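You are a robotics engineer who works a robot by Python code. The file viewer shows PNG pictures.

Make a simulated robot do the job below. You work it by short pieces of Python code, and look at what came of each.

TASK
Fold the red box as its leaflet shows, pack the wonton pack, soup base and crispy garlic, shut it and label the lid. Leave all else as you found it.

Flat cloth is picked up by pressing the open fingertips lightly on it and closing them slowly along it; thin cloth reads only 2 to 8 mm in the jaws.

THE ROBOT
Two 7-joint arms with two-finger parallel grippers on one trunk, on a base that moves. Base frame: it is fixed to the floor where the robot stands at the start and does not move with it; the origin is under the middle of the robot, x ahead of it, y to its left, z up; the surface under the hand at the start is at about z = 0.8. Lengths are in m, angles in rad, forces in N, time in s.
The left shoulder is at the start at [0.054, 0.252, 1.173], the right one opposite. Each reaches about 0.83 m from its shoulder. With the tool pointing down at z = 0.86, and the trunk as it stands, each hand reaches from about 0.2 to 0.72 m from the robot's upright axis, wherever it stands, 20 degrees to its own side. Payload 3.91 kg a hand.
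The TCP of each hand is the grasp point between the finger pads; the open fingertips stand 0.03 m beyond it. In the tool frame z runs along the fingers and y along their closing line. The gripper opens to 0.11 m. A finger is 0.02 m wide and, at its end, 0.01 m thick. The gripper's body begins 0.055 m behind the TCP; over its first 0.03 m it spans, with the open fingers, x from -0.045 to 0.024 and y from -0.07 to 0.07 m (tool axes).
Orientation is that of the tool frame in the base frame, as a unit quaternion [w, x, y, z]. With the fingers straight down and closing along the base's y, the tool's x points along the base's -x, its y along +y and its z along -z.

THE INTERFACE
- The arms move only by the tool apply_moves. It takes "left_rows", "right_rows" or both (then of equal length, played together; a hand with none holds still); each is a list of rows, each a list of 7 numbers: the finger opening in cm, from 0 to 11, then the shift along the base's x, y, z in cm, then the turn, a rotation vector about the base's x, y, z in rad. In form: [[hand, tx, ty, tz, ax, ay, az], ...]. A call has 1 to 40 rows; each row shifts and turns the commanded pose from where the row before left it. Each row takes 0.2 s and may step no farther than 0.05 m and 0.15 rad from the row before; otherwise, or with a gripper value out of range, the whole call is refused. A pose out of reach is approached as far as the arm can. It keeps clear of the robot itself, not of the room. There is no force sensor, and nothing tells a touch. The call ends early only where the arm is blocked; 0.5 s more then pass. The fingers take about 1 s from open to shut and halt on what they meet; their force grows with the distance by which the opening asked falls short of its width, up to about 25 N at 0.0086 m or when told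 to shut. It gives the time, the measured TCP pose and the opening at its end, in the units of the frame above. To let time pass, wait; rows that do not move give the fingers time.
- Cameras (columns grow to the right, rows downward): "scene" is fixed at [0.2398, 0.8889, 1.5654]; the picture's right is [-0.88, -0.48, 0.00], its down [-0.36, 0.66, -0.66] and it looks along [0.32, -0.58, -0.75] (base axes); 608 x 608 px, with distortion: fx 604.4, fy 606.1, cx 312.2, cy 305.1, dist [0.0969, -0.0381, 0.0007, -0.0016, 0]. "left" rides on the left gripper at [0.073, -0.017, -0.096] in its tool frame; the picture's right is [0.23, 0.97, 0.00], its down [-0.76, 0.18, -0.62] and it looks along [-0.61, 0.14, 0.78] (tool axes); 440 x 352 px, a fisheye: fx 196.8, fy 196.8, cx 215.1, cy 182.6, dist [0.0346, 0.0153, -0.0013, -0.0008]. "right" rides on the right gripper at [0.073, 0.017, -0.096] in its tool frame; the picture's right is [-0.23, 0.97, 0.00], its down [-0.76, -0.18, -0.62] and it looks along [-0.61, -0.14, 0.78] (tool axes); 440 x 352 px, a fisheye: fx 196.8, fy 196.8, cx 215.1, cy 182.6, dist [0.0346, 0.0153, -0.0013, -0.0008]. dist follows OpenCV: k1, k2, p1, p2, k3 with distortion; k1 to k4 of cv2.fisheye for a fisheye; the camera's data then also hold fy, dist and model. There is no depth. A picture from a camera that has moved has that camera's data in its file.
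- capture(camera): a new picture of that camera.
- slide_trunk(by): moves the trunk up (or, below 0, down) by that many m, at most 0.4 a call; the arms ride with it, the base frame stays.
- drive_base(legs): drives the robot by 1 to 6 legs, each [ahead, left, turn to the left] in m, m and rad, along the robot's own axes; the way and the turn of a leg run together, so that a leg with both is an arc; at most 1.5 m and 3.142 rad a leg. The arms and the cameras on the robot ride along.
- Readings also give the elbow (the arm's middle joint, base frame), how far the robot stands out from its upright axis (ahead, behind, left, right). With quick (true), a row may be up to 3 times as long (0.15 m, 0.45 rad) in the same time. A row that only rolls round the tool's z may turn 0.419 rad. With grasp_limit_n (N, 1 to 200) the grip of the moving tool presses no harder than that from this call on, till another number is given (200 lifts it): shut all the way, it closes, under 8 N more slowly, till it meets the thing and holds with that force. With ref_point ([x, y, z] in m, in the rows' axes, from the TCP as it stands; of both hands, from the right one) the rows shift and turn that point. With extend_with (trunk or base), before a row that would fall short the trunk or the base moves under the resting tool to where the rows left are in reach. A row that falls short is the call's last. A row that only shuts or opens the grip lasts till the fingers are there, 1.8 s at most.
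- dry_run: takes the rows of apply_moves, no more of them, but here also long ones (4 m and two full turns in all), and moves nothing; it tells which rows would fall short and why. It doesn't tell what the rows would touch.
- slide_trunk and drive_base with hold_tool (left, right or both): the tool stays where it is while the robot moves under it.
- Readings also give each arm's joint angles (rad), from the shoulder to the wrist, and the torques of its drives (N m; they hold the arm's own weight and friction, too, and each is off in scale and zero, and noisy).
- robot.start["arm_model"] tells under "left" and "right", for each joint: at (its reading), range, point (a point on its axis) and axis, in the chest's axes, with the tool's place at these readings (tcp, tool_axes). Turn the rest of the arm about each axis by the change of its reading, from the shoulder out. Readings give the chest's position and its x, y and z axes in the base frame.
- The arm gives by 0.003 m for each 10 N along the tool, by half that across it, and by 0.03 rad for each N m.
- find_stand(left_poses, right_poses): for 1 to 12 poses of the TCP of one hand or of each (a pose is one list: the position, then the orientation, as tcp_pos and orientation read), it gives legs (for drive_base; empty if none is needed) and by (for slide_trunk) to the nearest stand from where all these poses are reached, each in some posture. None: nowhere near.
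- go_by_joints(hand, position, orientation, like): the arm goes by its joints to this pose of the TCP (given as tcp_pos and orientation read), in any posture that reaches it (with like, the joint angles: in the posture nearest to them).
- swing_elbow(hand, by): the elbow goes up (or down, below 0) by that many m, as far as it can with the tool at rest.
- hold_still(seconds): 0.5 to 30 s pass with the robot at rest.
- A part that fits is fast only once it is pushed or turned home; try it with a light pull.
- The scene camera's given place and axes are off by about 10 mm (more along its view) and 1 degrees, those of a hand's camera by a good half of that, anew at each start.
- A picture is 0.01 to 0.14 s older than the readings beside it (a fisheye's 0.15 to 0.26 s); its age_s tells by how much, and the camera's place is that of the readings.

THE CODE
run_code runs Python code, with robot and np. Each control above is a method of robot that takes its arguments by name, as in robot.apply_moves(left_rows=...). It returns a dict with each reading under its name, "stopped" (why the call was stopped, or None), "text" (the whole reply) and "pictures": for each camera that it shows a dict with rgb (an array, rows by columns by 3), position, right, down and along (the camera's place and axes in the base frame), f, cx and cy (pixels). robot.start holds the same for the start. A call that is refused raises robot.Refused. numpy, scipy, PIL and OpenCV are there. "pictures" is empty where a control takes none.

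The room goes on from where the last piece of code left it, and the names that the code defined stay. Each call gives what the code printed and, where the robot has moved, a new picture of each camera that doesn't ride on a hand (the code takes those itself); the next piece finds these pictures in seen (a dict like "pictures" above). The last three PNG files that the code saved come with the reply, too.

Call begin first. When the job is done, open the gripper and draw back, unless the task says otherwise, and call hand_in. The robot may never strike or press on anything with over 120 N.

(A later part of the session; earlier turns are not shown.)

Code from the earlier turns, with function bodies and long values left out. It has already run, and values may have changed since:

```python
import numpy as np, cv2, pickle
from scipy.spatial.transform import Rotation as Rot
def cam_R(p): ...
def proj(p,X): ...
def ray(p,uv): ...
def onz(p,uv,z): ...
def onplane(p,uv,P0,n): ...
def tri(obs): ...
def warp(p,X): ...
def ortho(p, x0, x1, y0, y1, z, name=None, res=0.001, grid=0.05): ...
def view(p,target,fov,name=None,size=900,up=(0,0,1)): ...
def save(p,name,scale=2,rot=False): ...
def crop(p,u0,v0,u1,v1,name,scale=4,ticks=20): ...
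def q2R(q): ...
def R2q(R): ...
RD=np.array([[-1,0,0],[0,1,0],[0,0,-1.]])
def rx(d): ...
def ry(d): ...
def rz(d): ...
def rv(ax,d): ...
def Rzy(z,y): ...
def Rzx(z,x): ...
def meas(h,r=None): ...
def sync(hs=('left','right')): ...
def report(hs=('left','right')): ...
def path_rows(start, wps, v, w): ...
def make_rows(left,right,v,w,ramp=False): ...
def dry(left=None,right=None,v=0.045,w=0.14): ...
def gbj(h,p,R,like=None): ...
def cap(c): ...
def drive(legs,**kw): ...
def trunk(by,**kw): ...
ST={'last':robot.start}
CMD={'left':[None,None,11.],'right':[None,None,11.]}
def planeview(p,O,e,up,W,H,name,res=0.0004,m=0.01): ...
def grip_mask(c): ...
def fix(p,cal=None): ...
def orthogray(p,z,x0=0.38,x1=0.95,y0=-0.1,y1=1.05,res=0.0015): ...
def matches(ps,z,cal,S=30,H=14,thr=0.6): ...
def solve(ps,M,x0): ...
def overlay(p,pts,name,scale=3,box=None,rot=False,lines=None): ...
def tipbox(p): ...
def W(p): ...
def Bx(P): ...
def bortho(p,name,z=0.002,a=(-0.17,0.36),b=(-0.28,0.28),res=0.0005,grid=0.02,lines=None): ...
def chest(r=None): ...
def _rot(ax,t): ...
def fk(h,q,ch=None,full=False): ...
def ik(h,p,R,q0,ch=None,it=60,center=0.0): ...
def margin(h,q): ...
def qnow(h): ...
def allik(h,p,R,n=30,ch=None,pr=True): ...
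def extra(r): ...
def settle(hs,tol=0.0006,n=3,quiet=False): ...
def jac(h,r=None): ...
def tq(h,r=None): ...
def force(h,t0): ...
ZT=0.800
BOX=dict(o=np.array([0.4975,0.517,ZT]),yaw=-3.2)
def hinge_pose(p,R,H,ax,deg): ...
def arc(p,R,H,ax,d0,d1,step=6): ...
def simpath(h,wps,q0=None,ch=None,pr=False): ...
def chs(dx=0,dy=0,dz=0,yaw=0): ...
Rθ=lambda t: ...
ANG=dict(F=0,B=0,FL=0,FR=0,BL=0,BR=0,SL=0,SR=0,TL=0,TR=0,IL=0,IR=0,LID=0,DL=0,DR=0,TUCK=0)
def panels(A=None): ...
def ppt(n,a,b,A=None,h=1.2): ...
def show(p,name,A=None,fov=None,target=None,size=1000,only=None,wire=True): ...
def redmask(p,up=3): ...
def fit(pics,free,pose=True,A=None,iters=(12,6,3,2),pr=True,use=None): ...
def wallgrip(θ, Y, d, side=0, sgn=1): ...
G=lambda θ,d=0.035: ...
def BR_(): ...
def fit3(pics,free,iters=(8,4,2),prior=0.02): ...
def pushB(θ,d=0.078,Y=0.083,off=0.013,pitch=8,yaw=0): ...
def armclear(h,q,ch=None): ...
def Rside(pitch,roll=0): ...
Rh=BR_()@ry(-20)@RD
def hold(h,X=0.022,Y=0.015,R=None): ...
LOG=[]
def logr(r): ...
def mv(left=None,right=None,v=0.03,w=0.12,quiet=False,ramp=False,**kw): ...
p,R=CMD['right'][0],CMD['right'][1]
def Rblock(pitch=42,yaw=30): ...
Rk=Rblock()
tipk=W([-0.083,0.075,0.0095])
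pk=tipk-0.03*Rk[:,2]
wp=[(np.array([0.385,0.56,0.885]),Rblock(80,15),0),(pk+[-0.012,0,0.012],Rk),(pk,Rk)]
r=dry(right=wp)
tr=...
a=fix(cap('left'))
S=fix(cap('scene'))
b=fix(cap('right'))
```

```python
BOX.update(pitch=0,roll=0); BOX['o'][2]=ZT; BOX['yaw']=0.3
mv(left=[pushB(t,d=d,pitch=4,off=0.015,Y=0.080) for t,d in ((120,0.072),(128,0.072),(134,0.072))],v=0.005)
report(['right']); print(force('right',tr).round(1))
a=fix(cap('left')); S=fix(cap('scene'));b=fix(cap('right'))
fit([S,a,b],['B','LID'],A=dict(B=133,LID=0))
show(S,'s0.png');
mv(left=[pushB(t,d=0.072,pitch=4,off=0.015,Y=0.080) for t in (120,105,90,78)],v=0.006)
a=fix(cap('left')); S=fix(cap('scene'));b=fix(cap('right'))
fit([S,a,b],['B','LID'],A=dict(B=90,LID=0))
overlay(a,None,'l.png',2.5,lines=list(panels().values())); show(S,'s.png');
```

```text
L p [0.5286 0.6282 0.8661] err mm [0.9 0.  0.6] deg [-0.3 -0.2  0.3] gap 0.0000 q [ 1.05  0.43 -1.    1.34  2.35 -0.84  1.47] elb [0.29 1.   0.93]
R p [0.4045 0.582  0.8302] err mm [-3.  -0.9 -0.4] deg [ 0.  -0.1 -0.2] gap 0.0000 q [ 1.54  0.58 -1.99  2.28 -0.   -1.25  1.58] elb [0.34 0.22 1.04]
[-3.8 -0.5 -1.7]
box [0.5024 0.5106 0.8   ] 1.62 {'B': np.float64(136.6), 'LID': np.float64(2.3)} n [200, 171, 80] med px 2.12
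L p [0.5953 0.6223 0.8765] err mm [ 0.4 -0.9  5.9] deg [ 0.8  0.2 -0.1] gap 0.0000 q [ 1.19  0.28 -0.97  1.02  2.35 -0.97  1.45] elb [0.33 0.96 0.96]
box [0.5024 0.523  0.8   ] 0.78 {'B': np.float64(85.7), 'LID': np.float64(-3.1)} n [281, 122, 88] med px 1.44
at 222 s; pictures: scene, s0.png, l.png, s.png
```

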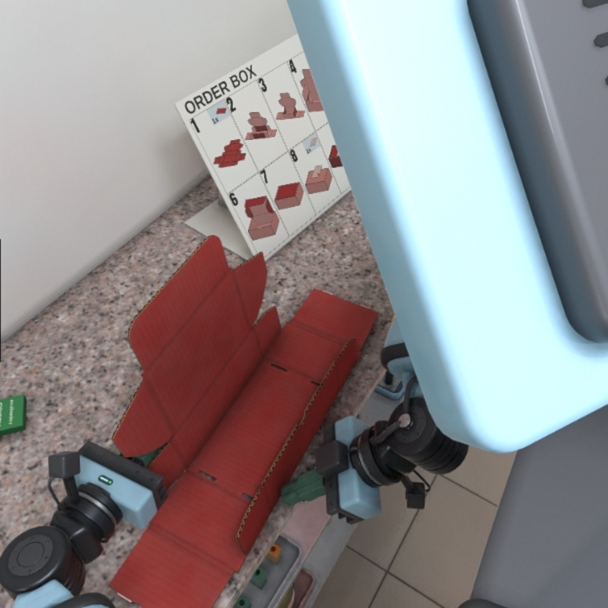

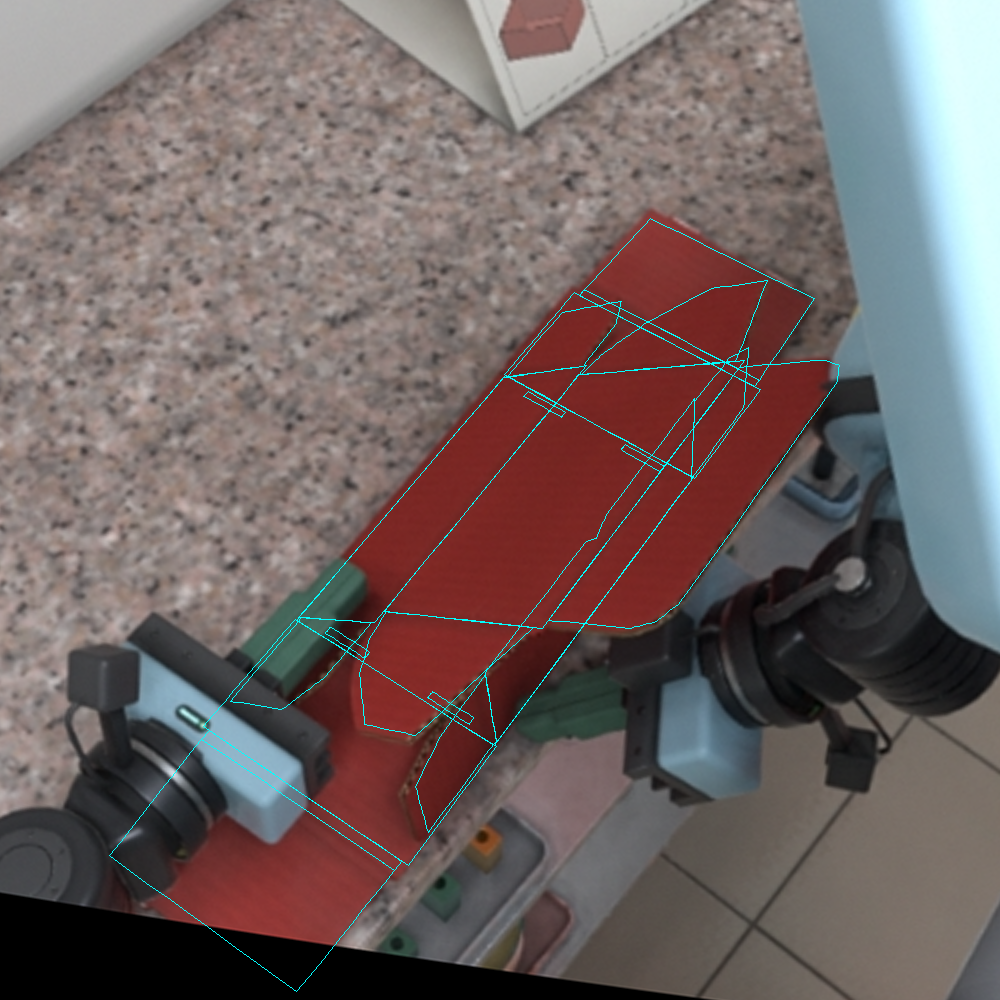

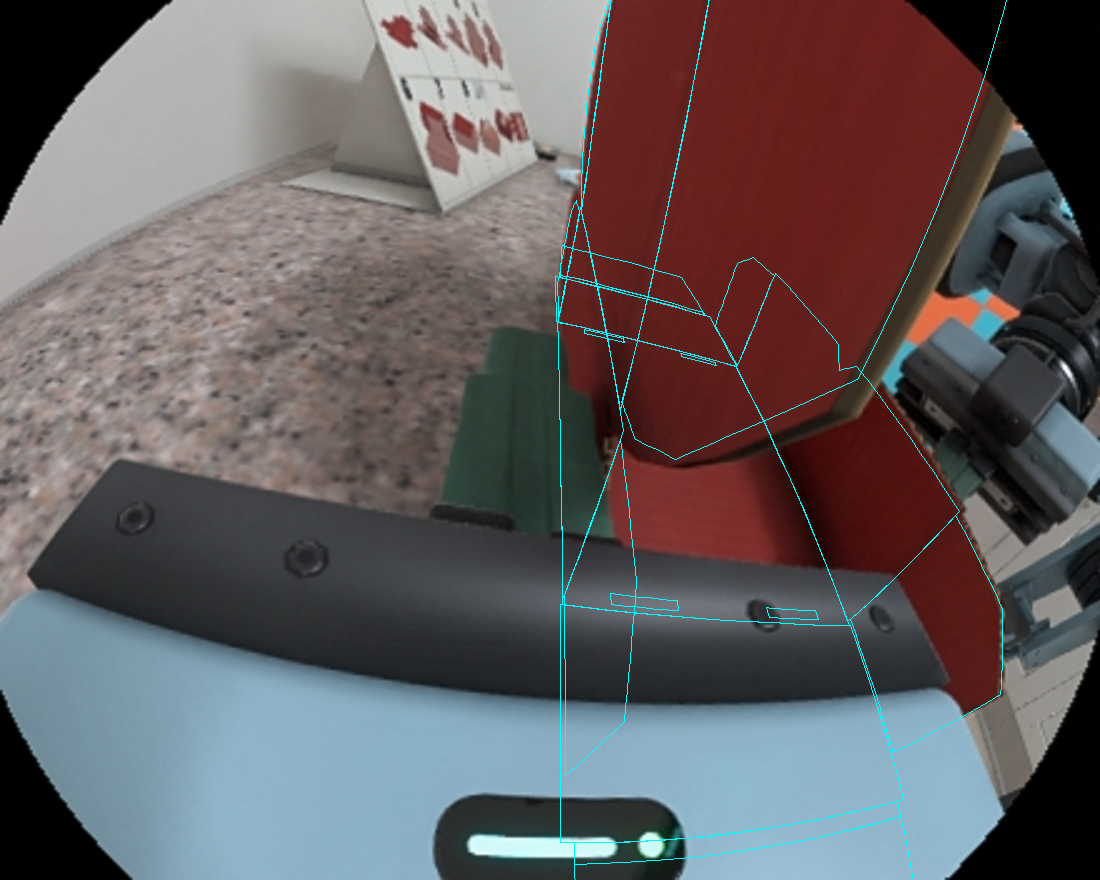

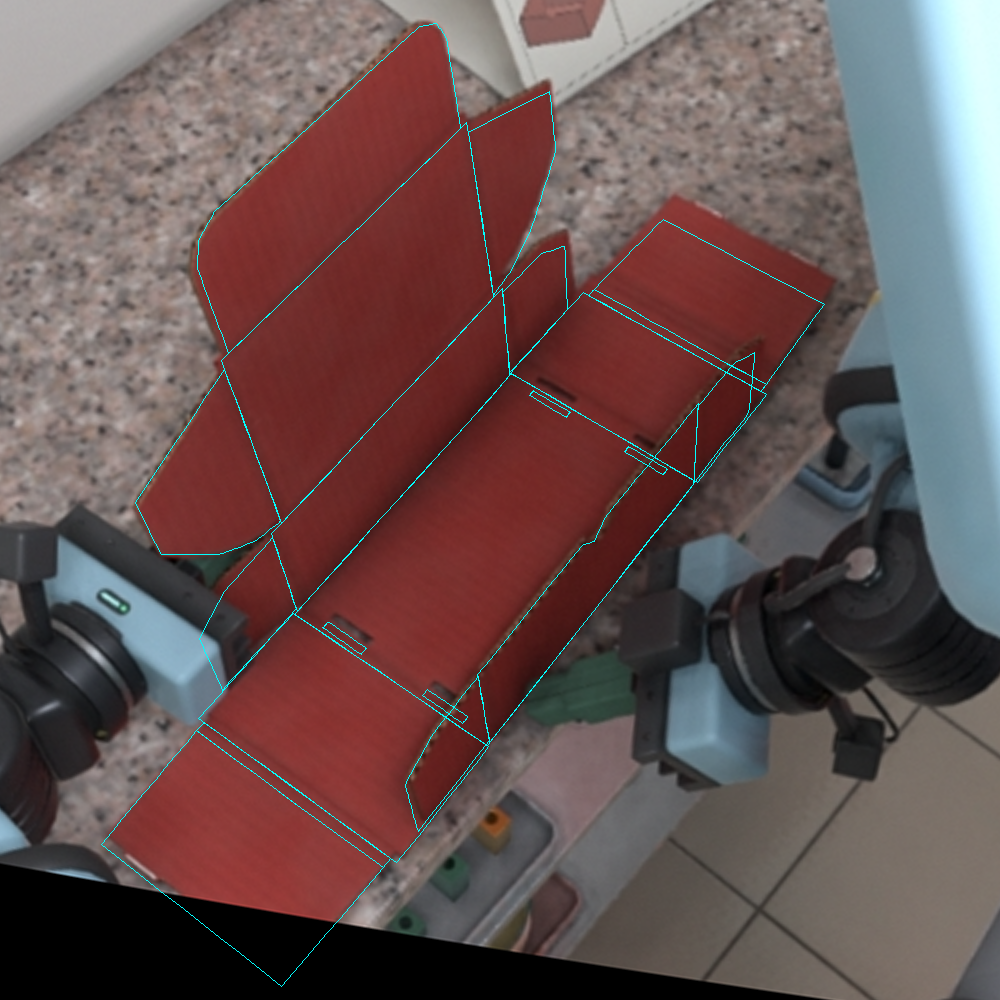

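```python
mv(left=(CMD['left'][0]+[0.005,0.02,0.003],None),v=0.005)
mv(left=[(CMD['left'][0]+[0.0,0.09,0.02],None),(np.array([0.50,0.80,0.93]),Rside(25),11)],right=[(CMD['right'][0]+[-0.012,0,0.012],None),(np.array([0.385,0.54,0.885]),Rblock(80,15)),(np.array([0.43,0.34,0.97]),BR_()@rx(15)@RD,11)])
a=fix(cap('left')); S=fix(cap('scene'));b=fix(cap('right'))
BOX.update(o=np.array([0.502,0.517,ZT]),yaw=0.5)
fit([S,a,b],['B','LID','F'],A=dict(B=88,LID=0,F=92))
overlay(a,None,'l.png',2.5,lines=list(panels().values())); show(S,'s.png'); overlay(b,None,'r.png',2.5,lines=list(panels().values()),rot=True)
```

```text
L p [0.5997 0.6425 0.8743] err mm [-0.2 -0.7  0.7] deg [ 0.1  0.1 -0. ] gap 0.0000 q [ 1.18  0.3  -0.94  1.    2.37 -1.02  1.43] elb [0.32 0.96 0.96]
L p [0.5012 0.7983 0.9303] err mm [ 1.2 -1.7  0.3] deg [-0.  -0.1 -0.1] gap 0.1098 q [ 1.2   0.96 -1.05  1.75  2.2  -0.92  1.85] elb [0.25 1.15 1.04]
R p [0.4283 0.3403 0.969 ] err mm [-1.7  0.3 -1. ] deg [ 0.2 -0.4 -0.3] gap 0.1099 q [ 1.86  1.26 -1.53  2.14  1.68 -1.34  0.84] elb [0.21 0.08 1.16]
box [0.5039 0.5178 0.8   ] 0.41 {'B': np.float64(84.4), 'LID': np.float64(-0.5), 'F': np.float64(91.8)} n [304, 199, 261] med px 0.50
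at 228 s; pictures: scene, l.png, s.png, r.png
```

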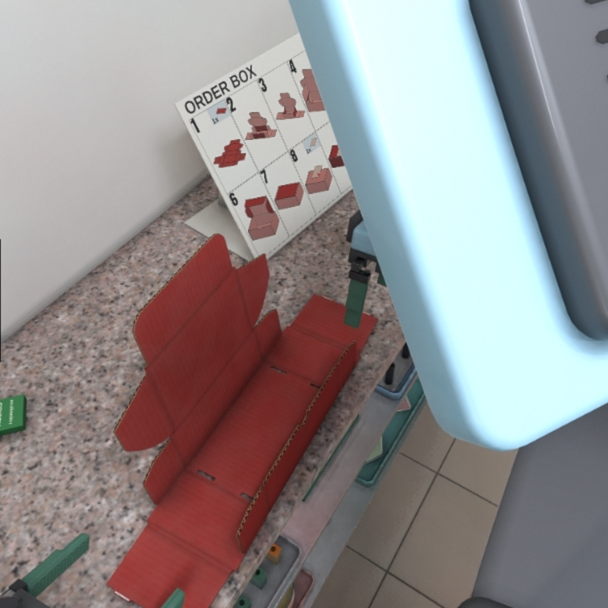

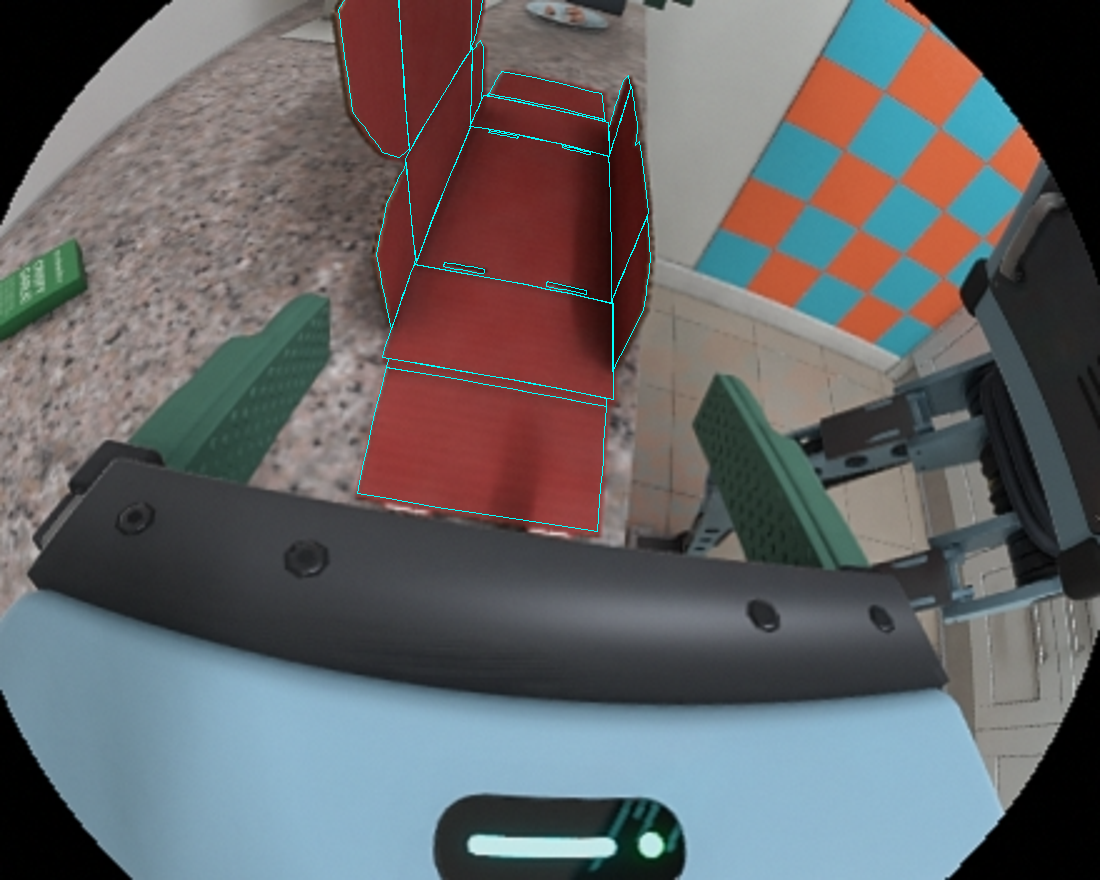

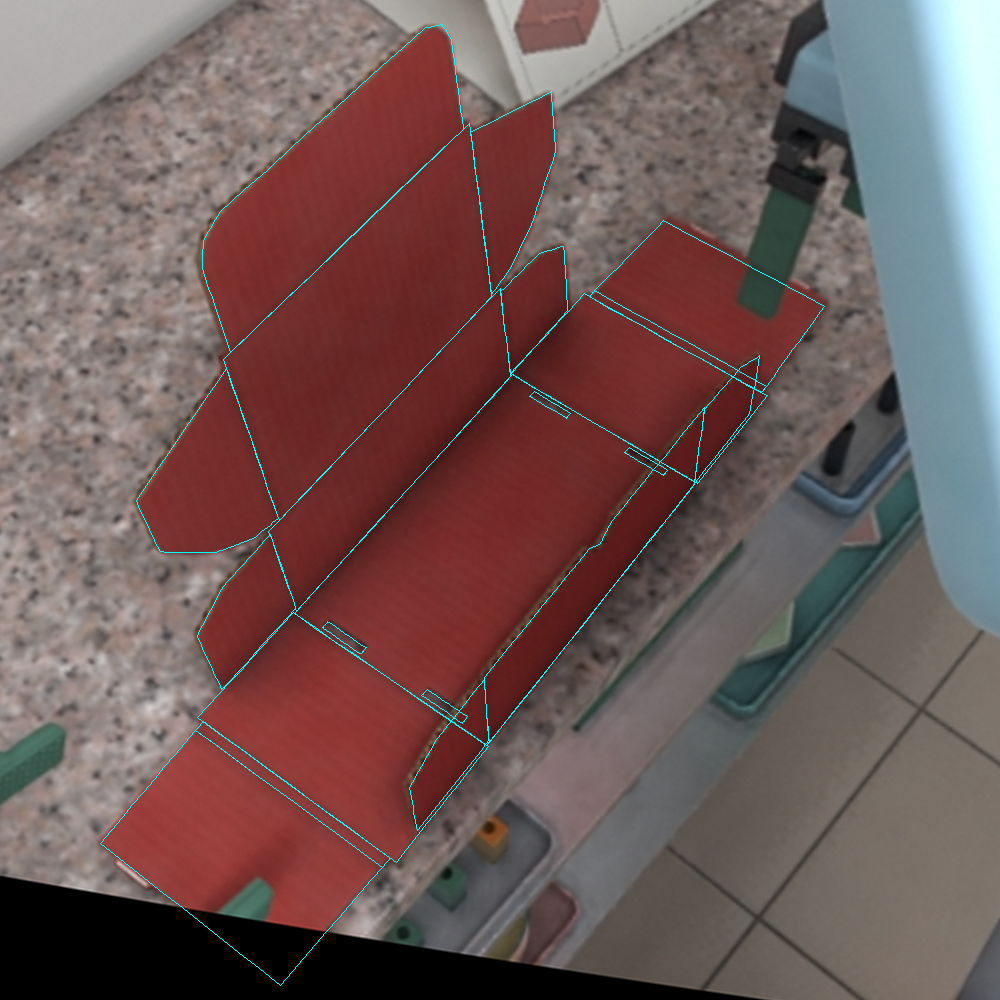

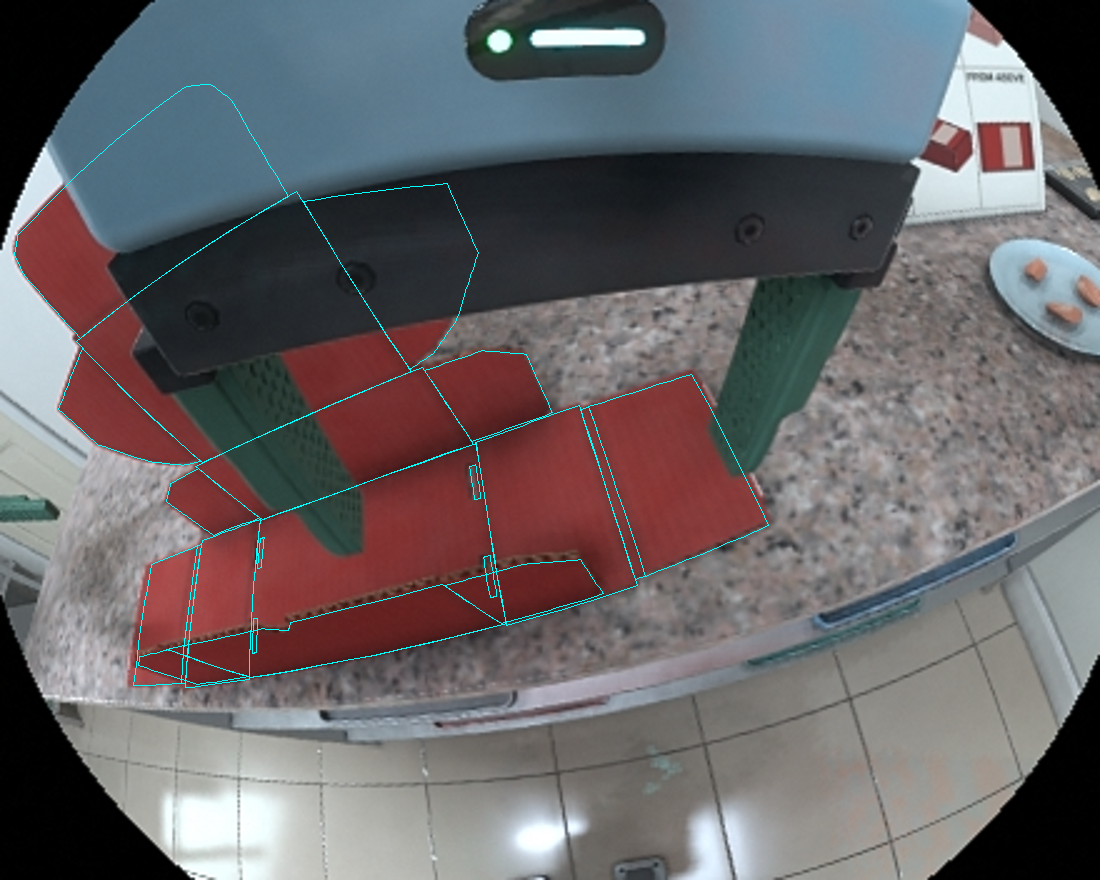

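```python
lib6=r'''
from matplotlib.path import Path as _MP
'''
def inpoly(pts,poly):
    c=np.array(poly,np.float32).reshape(-1,1,2); return np.array([cv2.pointPolygonTest(c,(float(a),float(b)),False)>=0 for a,b in pts])
_PS={}
def panel_pts(A=None):
    if not _PS:
        B0=dict(BOX); BOX.update(o=np.zeros(3),yaw=0,pitch=0,roll=0); P=panels({k:0 for k in ANG}); BOX.clear(); BOX.update(B0)
        for k,L in P.items():
            if k.startswith('slot'): continue
            L=L[:,:2]*1000; lo=L.min(0); hi=L.max(0); g=np.stack(np.meshgrid(np.arange(lo[0],hi[0],6),np.arange(lo[1],hi[1],6)),-1).reshape(-1,2); g=g[inpoly(g,L)]
            ed=np.concatenate([np.linspace(L[i],L[i+1],max(2,int(np.linalg.norm(L[i+1]-L[i])/3))) for i in range(len(L)-1)])
            g=np.r_[g,ed]; _PS[k]=np.c_[g,np.full(len(g),1.2)]
    panels(A); return {k:W((v@ST['TF'][k][0].T+ST['TF'][k][1])/1000) for k,v in _PS.items()}
def gboxes(h,g):
    g=g*10/2; s=-1 if h=='left' else 1
    return {'tip+':((-10,g,5),(10,g+10,30)),'tip-':((-10,-g-10,5),(10,-g,30)),'fin+':((-10.5,g,-55),(10.5,g+16,5)),'fin-':((-10.5,-g-16,-55),(10.5,-g,5)),
            'body':((-24,-71,-112),(24,71,-55)),'motor':((-46,-22,-100),(-24,22,-55)),'flange':((-38,-38,-160),(38,38,-112)),
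            'cam':((62,s*17-19,-126),(100,s*17+19,-86)),'brk':((30,s*10-12,-150),(80,s*10+12,-112))}
def sdbox(P,lo,hi):
    lo=np.array(lo,float); hi=np.array(hi,float); d=np.maximum(lo-P,P-hi); return np.linalg.norm(np.maximum(d,0),axis=1)+np.minimum(d.max(1),0)
def sdcap(P,a,b,r):
    t=np.clip((P-a)@(b-a)/max((b-a)@(b-a),1e-12),0,1); return np.linalg.norm(P-a-t[:,None]*(b-a),axis=1)-r
def armsd(h,p,R,g,P,q=None,ch=None):
    L=(P-p)@R*1000; out={k:sdbox(L,*b).min() for k,b in gboxes(h,g).items()}
    w=p-0.19*R[:,2]; out['wrist']=sdcap(P,w,w,0.055).min()*1000
    if q is not None:
        e_=fk(h,q,ch,True)[2][3]; u=(e_-w)/np.linalg.norm(e_-w); out['fore']=min(sdcap(P,w+0.105*u,w+0.13*u,0.072).min(),sdcap(P,w+0.13*u,e_,0.05).min())*1000
    return out
def hand_pts(h,p,R,g):
    out=[]
    for k,(lo,hi) in gboxes(h,g).items():
        G_=np.stack(np.meshgrid(*[np.linspace(a,b,max(2,int((b-a)/12)+1)) for a,b in zip(lo,hi)]),-1).reshape(-1,3); out.append(G_)
    u=np.random.default_rng(0).normal(size=(150,3)); out.append(u/np.linalg.norm(u,axis=1,keepdims=True)*55+[0,0,-190])
    return p+np.concatenate(out)@R.T/1000
def check(h,p,R,g,A=None,q=None,other=None,lim=8,ch=None,extra_pts=None):
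    PP=panel_pts(A); res=[]
    if other: PP['OTHER']=hand_pts(*other)
    if extra_pts: PP.update(extra_pts)
    for k,P in PP.items():
        d=armsd(h,p,R,g,P,q,ch); res+=['%s/%s %d'%(k,kk,round(v)) for kk,v in d.items() if v<(lim*2 if k=='OTHER' else lim)]
    hp=hand_pts(h,p,R,g); on=hp[:,0]>0.385+0.055*(hp[:,1]-0.15)
    if on.any() and hp[on,2].min()-ZT<lim/1000: res.append('table %d'%round((hp[on,2].min()-ZT)*1000))
    return res
def checkpath(h,wps,As=None,other=None,g=0,q0=None,lim=8,ch=None,extra_pts=None):
    q=qnow(h) if q0 is None else q0
    for i,wp in enumerate(wps):
        if len(wp)>2 and wp[2] is not None: g=wp[2]
        q,e_,a_=ik(h,np.array(wp[0]),wp[1],q,ch,center=0.1)
        print(i,'q',q.round(1),'m %.2f'%margin(h,q).min(),'ERR %.3f'%(e_+0.1*a_) if e_+0.1*a_>0.002 else '',check(h,np.array(wp[0]),wp[1],g,As[i] if As else None,q,other,lim,ch,extra_pts))
def tipR(tip,back,xdir):
    # tool whose fingertip centre is at box point tip (mm); back = direction from tip to wrist (box axes); xdir = camera side
    R=Rzx(-(BR_()@np.array(back,float)),BR_()@np.array(xdir,float)); return W(np.array(tip,float)/1000)-0.03*R[:,2],R
def earpush(s,fb,ang,r=46,z=26,off=14):
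    # s=+1 left, -1 right; fb=+1 back, -1 front
    t=np.radians(ang); wall=ANG['B'] if fb>0 else ANG['F']; X0=66+z/np.tan(np.radians(wall))
    X=fb*(X0-r*np.sin(t)+off*np.cos(t)); Y=s*(100+r*np.cos(t)+off*np.sin(t))
    if fb>0:
        bx=np.interp(ang,[0,45,67,90,134],[0,-0.2,-0.25,-0.28,-0.3]); by=np.interp(ang,[0,45,67,90,134],[0.77,0.67,0.58,0.47,0.35]); back=[bx,s*by,np.sqrt(1-bx*bx-by*by)]
    else: back=[0,s*0.33,0.94]
    return tipR([X,Y,z],back,[0,s,-0.3])
drive([[0.0,-0.10,0]])
Rh=BR_()@ry(-10)@rx(10)@RD
Rh=BR_()@ry(-10)@RD
ph=W([0.0,-0.035,0.0042])-0.03*Rh[:,2]
checkpath('right',[(ph,Rh,8)])
angs=[-10,10,30,50,70,90,110,132]
checkpath('left',[earpush(1,1,t) for t in angs],[dict(BL=max(t,0)) for t in angs],other=('right',ph,Rh,8),q0=np.array([1.5,0.7,-1.3,1.3,2.2,-1.0,-1.3]))
checkpath('left',[earpush(1,-1,t) for t in angs],[dict(BL=90,FL=max(t,0)) for t in angs],other=('right',ph,Rh,8),q0=np.array([1.5,0.7,-1.3,1.3,2.2,-1.0,-1.3]))
```

```text
None [0.0227, 0.5353, -0.007] [0.543, 0.28, 0.588, 0.629]
L p [0.5001 0.6996 0.9296] err mm [0. 0. 0.] deg [0. 0. 0.] gap 0.1098 q [ 1.2   0.96 -1.05  1.75  2.2  -0.92  1.85] elb [0.25 1.05 1.04]
R p [0.4259 0.2421 0.9694] err mm [0. 0. 0.] deg [0. 0. 0.] gap 0.1099 q [ 1.86  1.26 -1.53  2.14  1.68 -1.34  0.84] elb [ 0.2  -0.02  1.17]
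0 q [ 1.7  0.4 -1.7  1.7  1.1 -1.4  1.4] m 0.65  ['base/tip+ 2', 'base/tip- 2', 'table 2']
0 q [ 1.4  0.7 -1.2  1.3  2.  -1.  -1.3] m 0.86  ['BL/fin- 3']
1 q [ 1.3  0.7 -1.2  1.4  1.9 -1.  -1.2] m 0.99  ['BL/tip- 2', 'BL/fin- 0']
2 q [ 1.3  0.8 -1.2  1.6  1.7 -0.9 -1.1] m 0.91  ['BL/tip- 2', 'BL/fin- 4']
3 q [ 1.3  0.8 -1.2  1.8  1.5 -0.8 -0.9] m 0.76  ['BL/tip+ 8', 'BL/tip- 2']
4 q [ 1.3  0.8 -1.2  1.9  1.2 -0.9 -0.6] m 0.66  ['BL/tip+ 6', 'BL/tip- 3']
5 q [ 1.3  0.8 -1.3  1.9  1.  -1.  -0.4] m 0.60  ['BL/tip+ 6', 'BL/tip- 5']
6 q [ 1.3  0.7 -1.3  1.9  1.  -1.1 -0.4] m 0.60  ['FL/body 4', 'BL/tip+ 4', 'BL/tip- 6']
7 q [ 1.4  0.6 -1.3  1.9  0.9 -1.2 -0.3] m 0.63  ['F/body 7', 'FL/body 1', 'BL/tip+ 3', 'BL/tip- 8']
0 q [ 1.7  0.8 -1.7  2.1  1.3 -1.1 -0.3] m 0.39  ['FL/fin+ 6']
1 q [ 1.6  0.8 -1.6  2.1  1.3 -1.1 -0.3] m 0.45  ['FL/tip+ 3', 'FL/fin+ 0']
2 q [ 1.6  0.8 -1.6  2.   1.3 -1.1 -0.4] m 0.51  ['FL/tip+ 2', 'FL/fin+ 1']
3 q [ 1.6  0.8 -1.5  1.9  1.4 -1.2 -0.4] m 0.57  ['FL/tip+ 1', 'FL/tip- 7', 'FL/fin+ 4']
4 q [ 1.5  0.7 -1.5  1.9  1.4 -1.2 -0.4] m 0.62  ['FL/tip+ 3', 'FL/tip- 5', 'FL/fin+ 7']
5 q [ 1.5  0.7 -1.5  1.9  1.3 -1.2 -0.4] m 0.66  ['FL/tip+ 5', 'FL/tip- 5']
6 q [ 1.5  0.6 -1.4  1.8  1.3 -1.2 -0.4] m 0.69  ['FL/tip+ 5', 'FL/tip- 3', 'FL/fin- 7']
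7 q [ 1.5  0.6 -1.4  1.8  1.3 -1.2 -0.4] m 0.69  ['FL/tip+ 7', 'FL/tip- 2', 'FL/fin- 3']
at 229 s; pictures: scene
```

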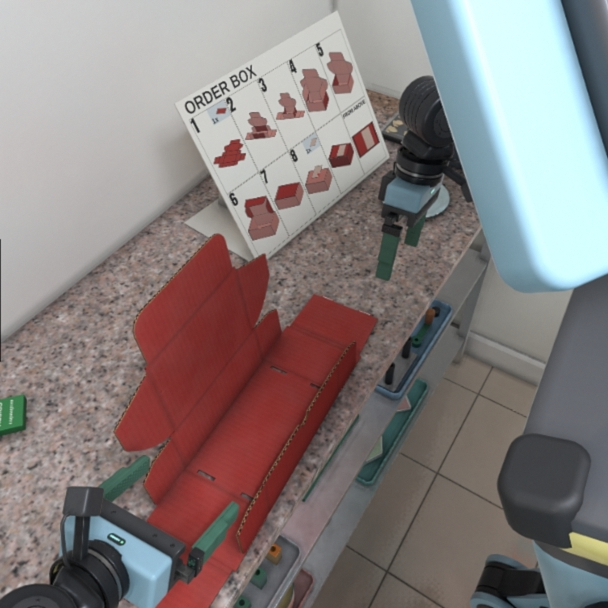

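```python
def touchfit(h,fn,panel,A,g=0,target=1.0):
    # fn(off)->(p,R); choose off so that the fingers just touch the panel
    P=panel_pts(A)[panel]; off=16
    for i in range(5):
        p,R=fn(off); d=min(v for k,v in armsd(h,p,R,g,P).items() if k[:3] in('tip','fin')); off-=np.clip(d-target,-4,4)
    return fn(off)
def earpath(s,fb,angs):
    h='left' if s>0 else 'right'; n=('B' if fb>0 else 'F')+('L' if s>0 else 'R'); out=[]
    for t in angs:
        z=np.interp(t,[0,70,132],[26,26,36]) if fb>0 else 28
        out.append(touchfit(h,lambda off:earpush(s,fb,t,z=z,off=off),n,{n:t}))
    return out
def press(h,F,dirn=(0,0,-1),step=0.002,maxd=0.02,t0=None):
    t0=tq(h) if t0 is None else t0; d=np.array(dirn,float); tot=0
    while tot<maxd:
        mv(**{h:(CMD[h][0]+d*step,None)},quiet=True); tot+=step; f=force(h,t0)
        if -f@d>=F: break
    print('press',h,'travel %.3f'%tot,'force',f.round(1)); return t0
mv(right=[(ph+[-0.02,-0.02,0.11],Rh,8),(ph+[0,0,0.005],Rh,8)]); settle('right')
tr=press('right',15)
ps_=earpush(1,1,-8,off=22)
wp=[(np.array([0.52,0.78,0.95]),Rside(35,60),0),(np.array([0.56,0.78,0.93]),Rside(38,120),0),(ps_[0]+[0,0.06,0.03],ps_[1],0),ps_]
checkpath('left',wp,other=('right',ph,Rh,8)); r=dry(left=wp+earpath(1,1,[0,30,60,90,132]))
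```

```text
R p [0.5001 0.4823 0.8358] err mm [ 1.1 -0.5 -2.9] deg [-0.3 -0.3  0.3] gap 0.0802 q [ 1.74  0.36 -1.75  1.74  1.13 -1.33  1.44] elb [0.39 0.19 1.1 ]
R p [0.5007 0.4826 0.8381] err mm [ 1.7 -0.2 -0.6] deg [-0.1  0.  -0.2] gap 0.0802 q [ 1.74  0.36 -1.74  1.73  1.13 -1.34  1.44] elb [0.39 0.19 1.09]
press right travel 0.014 force [-3.  -4.1 15.4]
0 q [ 1.2  1.  -0.8  1.7  2.1 -1.2  0.9] m 0.80  []
1 q [ 1.2  0.8 -0.7  1.5  1.9 -1.3 -0.2] m 0.67  []
2 q [ 1.2  0.6 -0.7  1.2  1.8 -1.3 -1.3] m 0.66  []
3 q [ 1.2  0.5 -0.8  1.2  1.7 -1.3 -1.3] m 0.75  []
every row is in reach
at 237 s; pictures: scene
```

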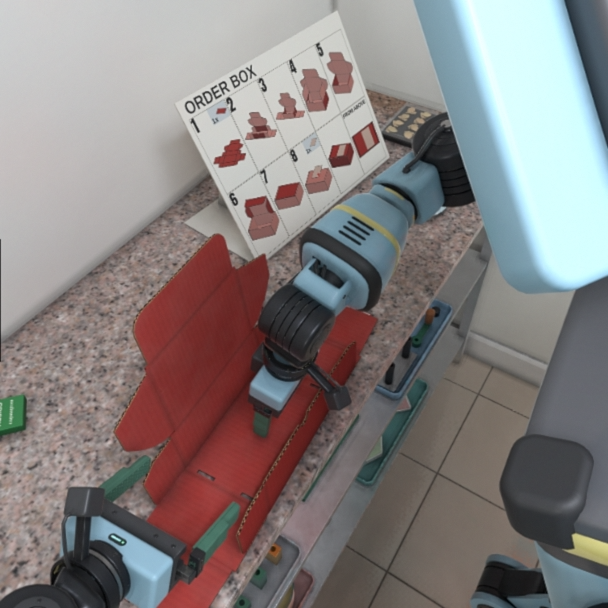

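```python
mv(left=wp); settle('left')
mv(left=earpath(1,1,[0,15,30,45,60,75,90]),v=0.007)
a=fix(cap('left')); show(a,'l0.png',dict(BL=90),fov=80,target=W([0.03,0.1,0.04]))
mv(left=earpath(1,1,[105,120,132]),v=0.007)
a=fix(cap('left')); S=fix(cap('scene')); show(S,'s.png',dict(BL=132),fov=22)
show(a,'l.png',dict(BL=132),fov=80,target=W([0.03,0.1,0.04])); report(['right'])
```

```text
L p [0.5999 0.683  0.8461] err mm [ 0.4 -1.1  1. ] deg [ 0.1 -0.2  0.2] gap 0.0000 q [ 1.2   0.54 -0.83  1.22  1.71 -1.23 -1.26] elb [0.31 0.94 0.98]
L p [0.5994 0.6835 0.8449] err mm [-0.1 -0.6 -0.2] deg [ 0.1 -0.1 -0.2] gap 0.0000 q [ 1.21  0.55 -0.86  1.22  1.73 -1.22 -1.28] elb [0.31 0.94 0.99]
L p [0.5176 0.6428 0.8543] err mm [ 0.1  1.  -0. ] deg [-0.   0.3 -0.2] gap 0.0000 q [ 1.14  0.68 -1.02  1.9   0.99 -1.14 -0.55] elb [0.28 0.98 0.98]
L p [0.5216 0.6052 0.8616] err mm [-1.1 -0.4 -1. ] deg [-0.  -0.1  0. ] gap 0.0000 q [ 1.22  0.54 -1.09  1.88  0.85 -1.31 -0.4 ] elb [0.31 0.94 0.98]
R p [0.4993 0.4825 0.8335] err mm [ 0.3 -0.3  8.8] deg [0.1 0.  0.3] gap 0.0798 q [ 1.72  0.36 -1.74  1.72  1.12 -1.33  1.43] elb [0.39 0.19 1.1 ]
at 252 s; pictures: scene, l0.png, s.png, l.png
```

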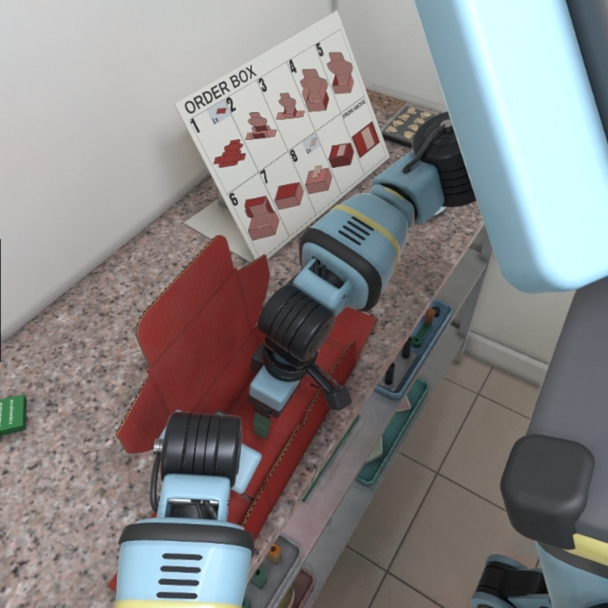

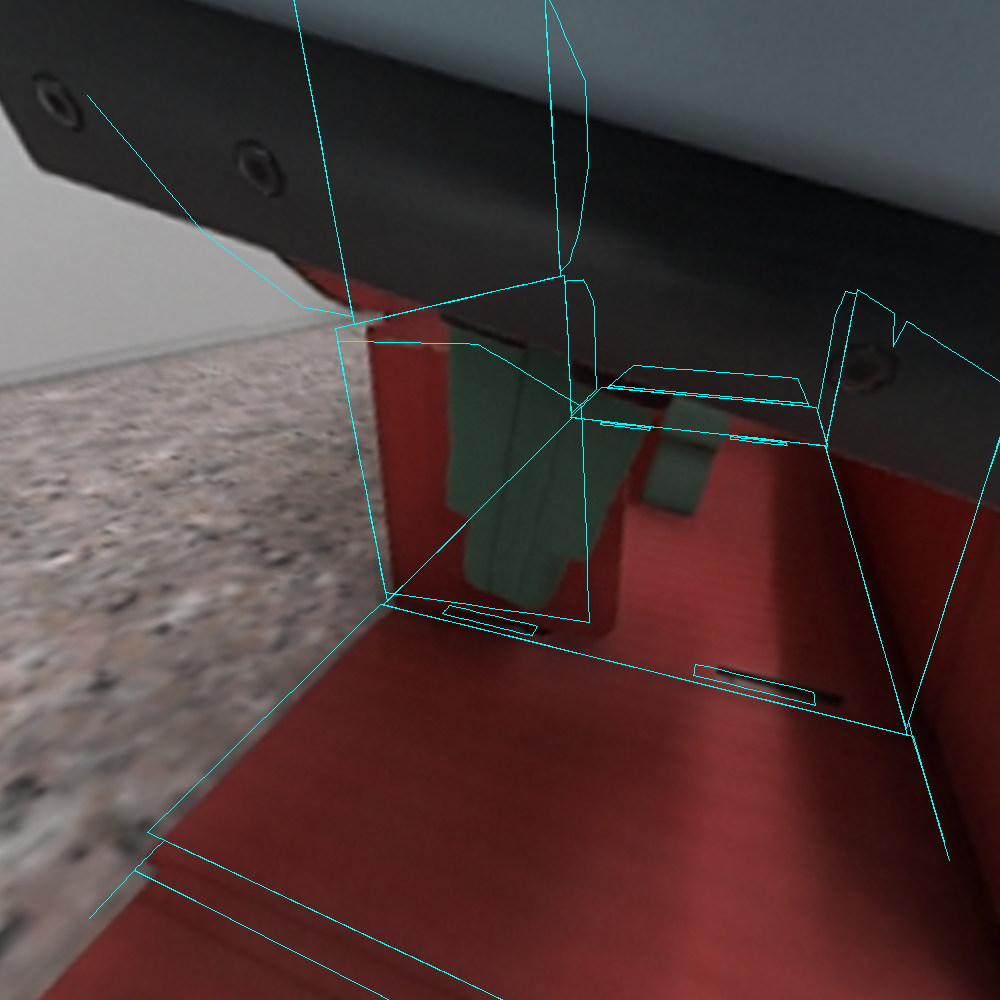

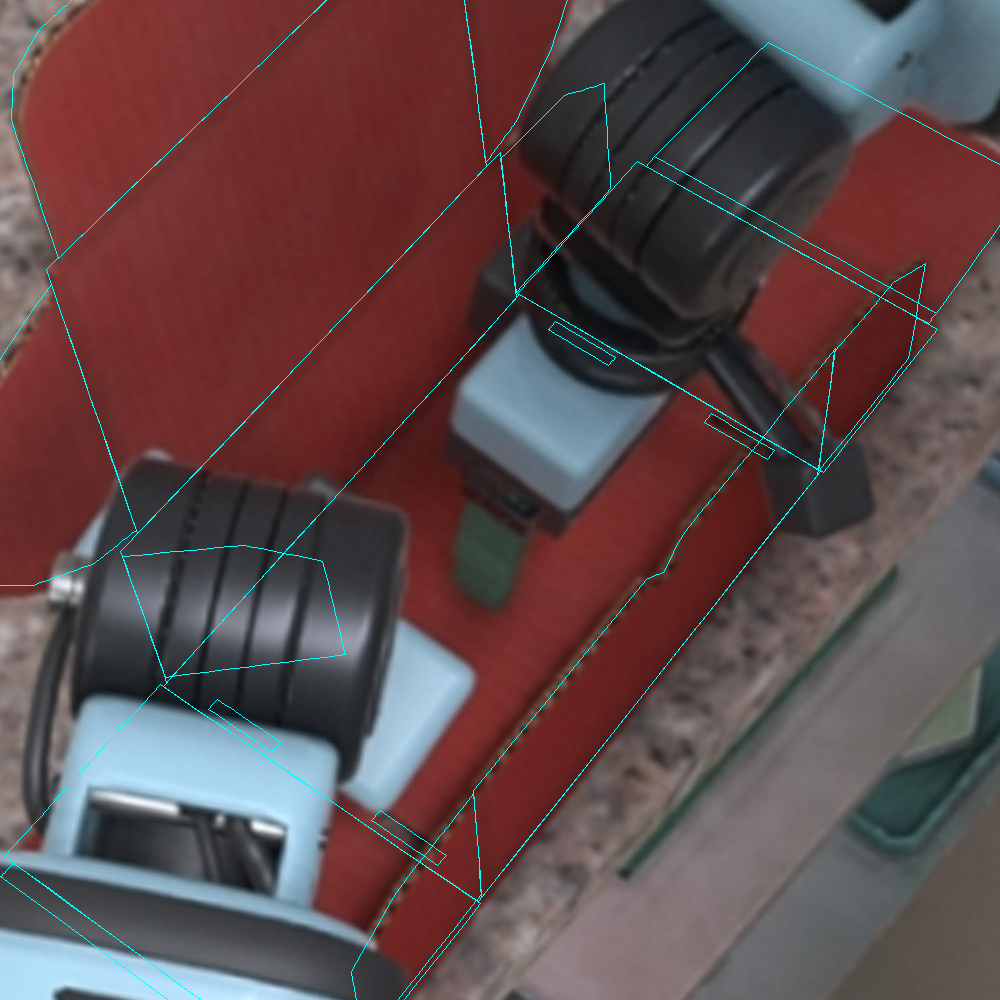

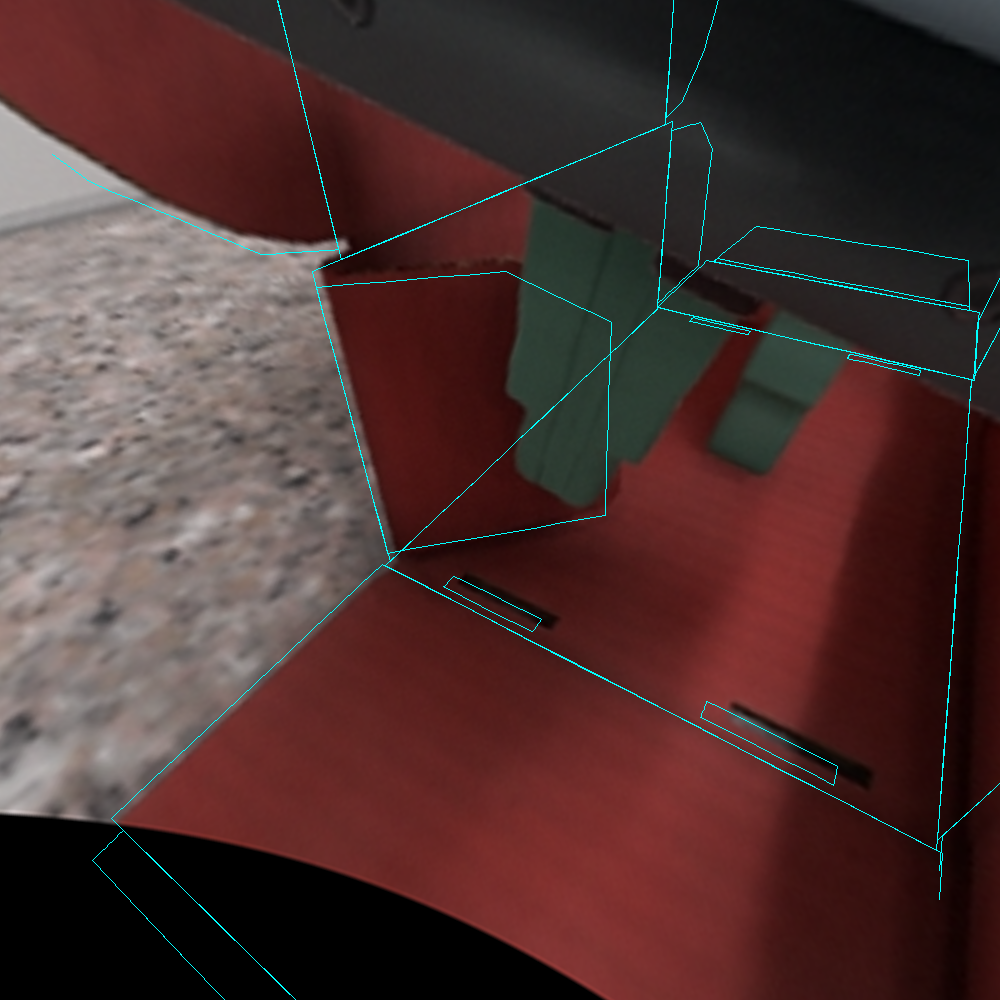

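```python
mv(left=earpath(1,1,[115,100,85,70]),v=0.01)
mv(left=(CMD['left'][0]+[0,0.05,0.04],None))
ANG['BL']=88
ps_=earpush(1,-1,-8,off=22,z=28)
wp=[(ps_[0]+[0.03,0.06,0.08],ps_[1]),(ps_[0]+[-0.003,0.04,0.03],ps_[1]),ps_]
checkpath('left',wp,other=('right',ph,Rh,8)); r=dry(left=wp+earpath(1,-1,[0,30,60,90,132]))
mv(left=wp); settle('left')
mv(left=earpath(1,-1,[0,15,30,45,60,75,90,105,120,132]),v=0.007)
a=fix(cap('left')); show(a,'l0.png',dict(FL=132),fov=80,target=W([-0.03,0.1,0.04]))
mv(left=earpath(1,-1,[115,100,85,70]),v=0.01)
mv(left=[(CMD['left'][0]+[0,0.02,0.06],None),(W([0.0,0.11,0.15]),Rzx(BR_()@[0,0.15,-1],BR_()@[0,1,0]),11)])
a=fix(cap('left')); ANG['FL']=88; show(a,'l.png',fov=60,target=W([0.0,0.1,0.04]))
```

```text
L p [0.5241 0.661  0.8486] err mm [-0.2  0.2 -0.9] deg [ 0.2  0.1 -0.3] gap 0.0000 q [ 1.1   0.73 -0.97  1.85  1.15 -1.02 -0.72] elb [0.27 0.99 0.98]
L p [0.523  0.7125 0.8902] err mm [-1.3  1.7  0.7] deg [ 0.2 -0.  -0.2] gap 0.0000 q [ 1.11  0.88 -0.9   1.92  1.3  -1.06 -0.78] elb [0.25 1.03 1.02]
0 q [ 1.4  1.  -1.   2.1  1.4 -1.5 -0.5] m 0.38  []
1 q [ 1.3  1.  -1.2  2.2  1.3 -1.3 -0.4] m 0.31  []
2 q [ 1.3  0.8 -1.3  2.1  1.2 -1.3 -0.3] m 0.38  []
every row is in reach
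L p [0.4101 0.6677 0.8546] err mm [ 0.6 -1.9 -1.7] deg [-0.  -0.1  0.1] gap 0.0000 q [ 1.16  0.78 -1.1   2.13  1.16 -1.42 -0.38] elb [0.27 1.   1.  ]
L p [0.4103 0.669  0.8549] err mm [ 0.8 -0.6 -1.4] deg [0.3 0.1 0.3] gap 0.0000 q [ 1.16  0.78 -1.09  2.13  1.16 -1.43 -0.38] elb [0.27 1.   1.  ]
L p [0.4826 0.6147 0.8543] err mm [ 1.9  8.6 -2. ] deg [1.9 0.5 0.8] gap 0.0000 q [ 1.28  0.53 -1.12  1.82  1.15 -1.48 -0.43] elb [0.32 0.93 1.  ]
L p [0.4768 0.654  0.8554] err mm [-0.3 -0.2 -0.9] deg [0.5 0.1 0.3] gap 0.0000 q [ 1.24  0.65 -1.08  1.88  1.2  -1.44 -0.5 ] elb [0.3  0.97 1.  ]
L p [0.5025 0.6279 0.9489] err mm [-0.6  0.1 -1.1] deg [ 0.7 -0.1  0.3] gap 0.1099 q [ 1.73  0.39 -1.39  1.72  1.32 -1.85 -0.26] elb [0.4  0.89 1.1 ]
at 268 s; pictures: scene, l0.png, l.png
```

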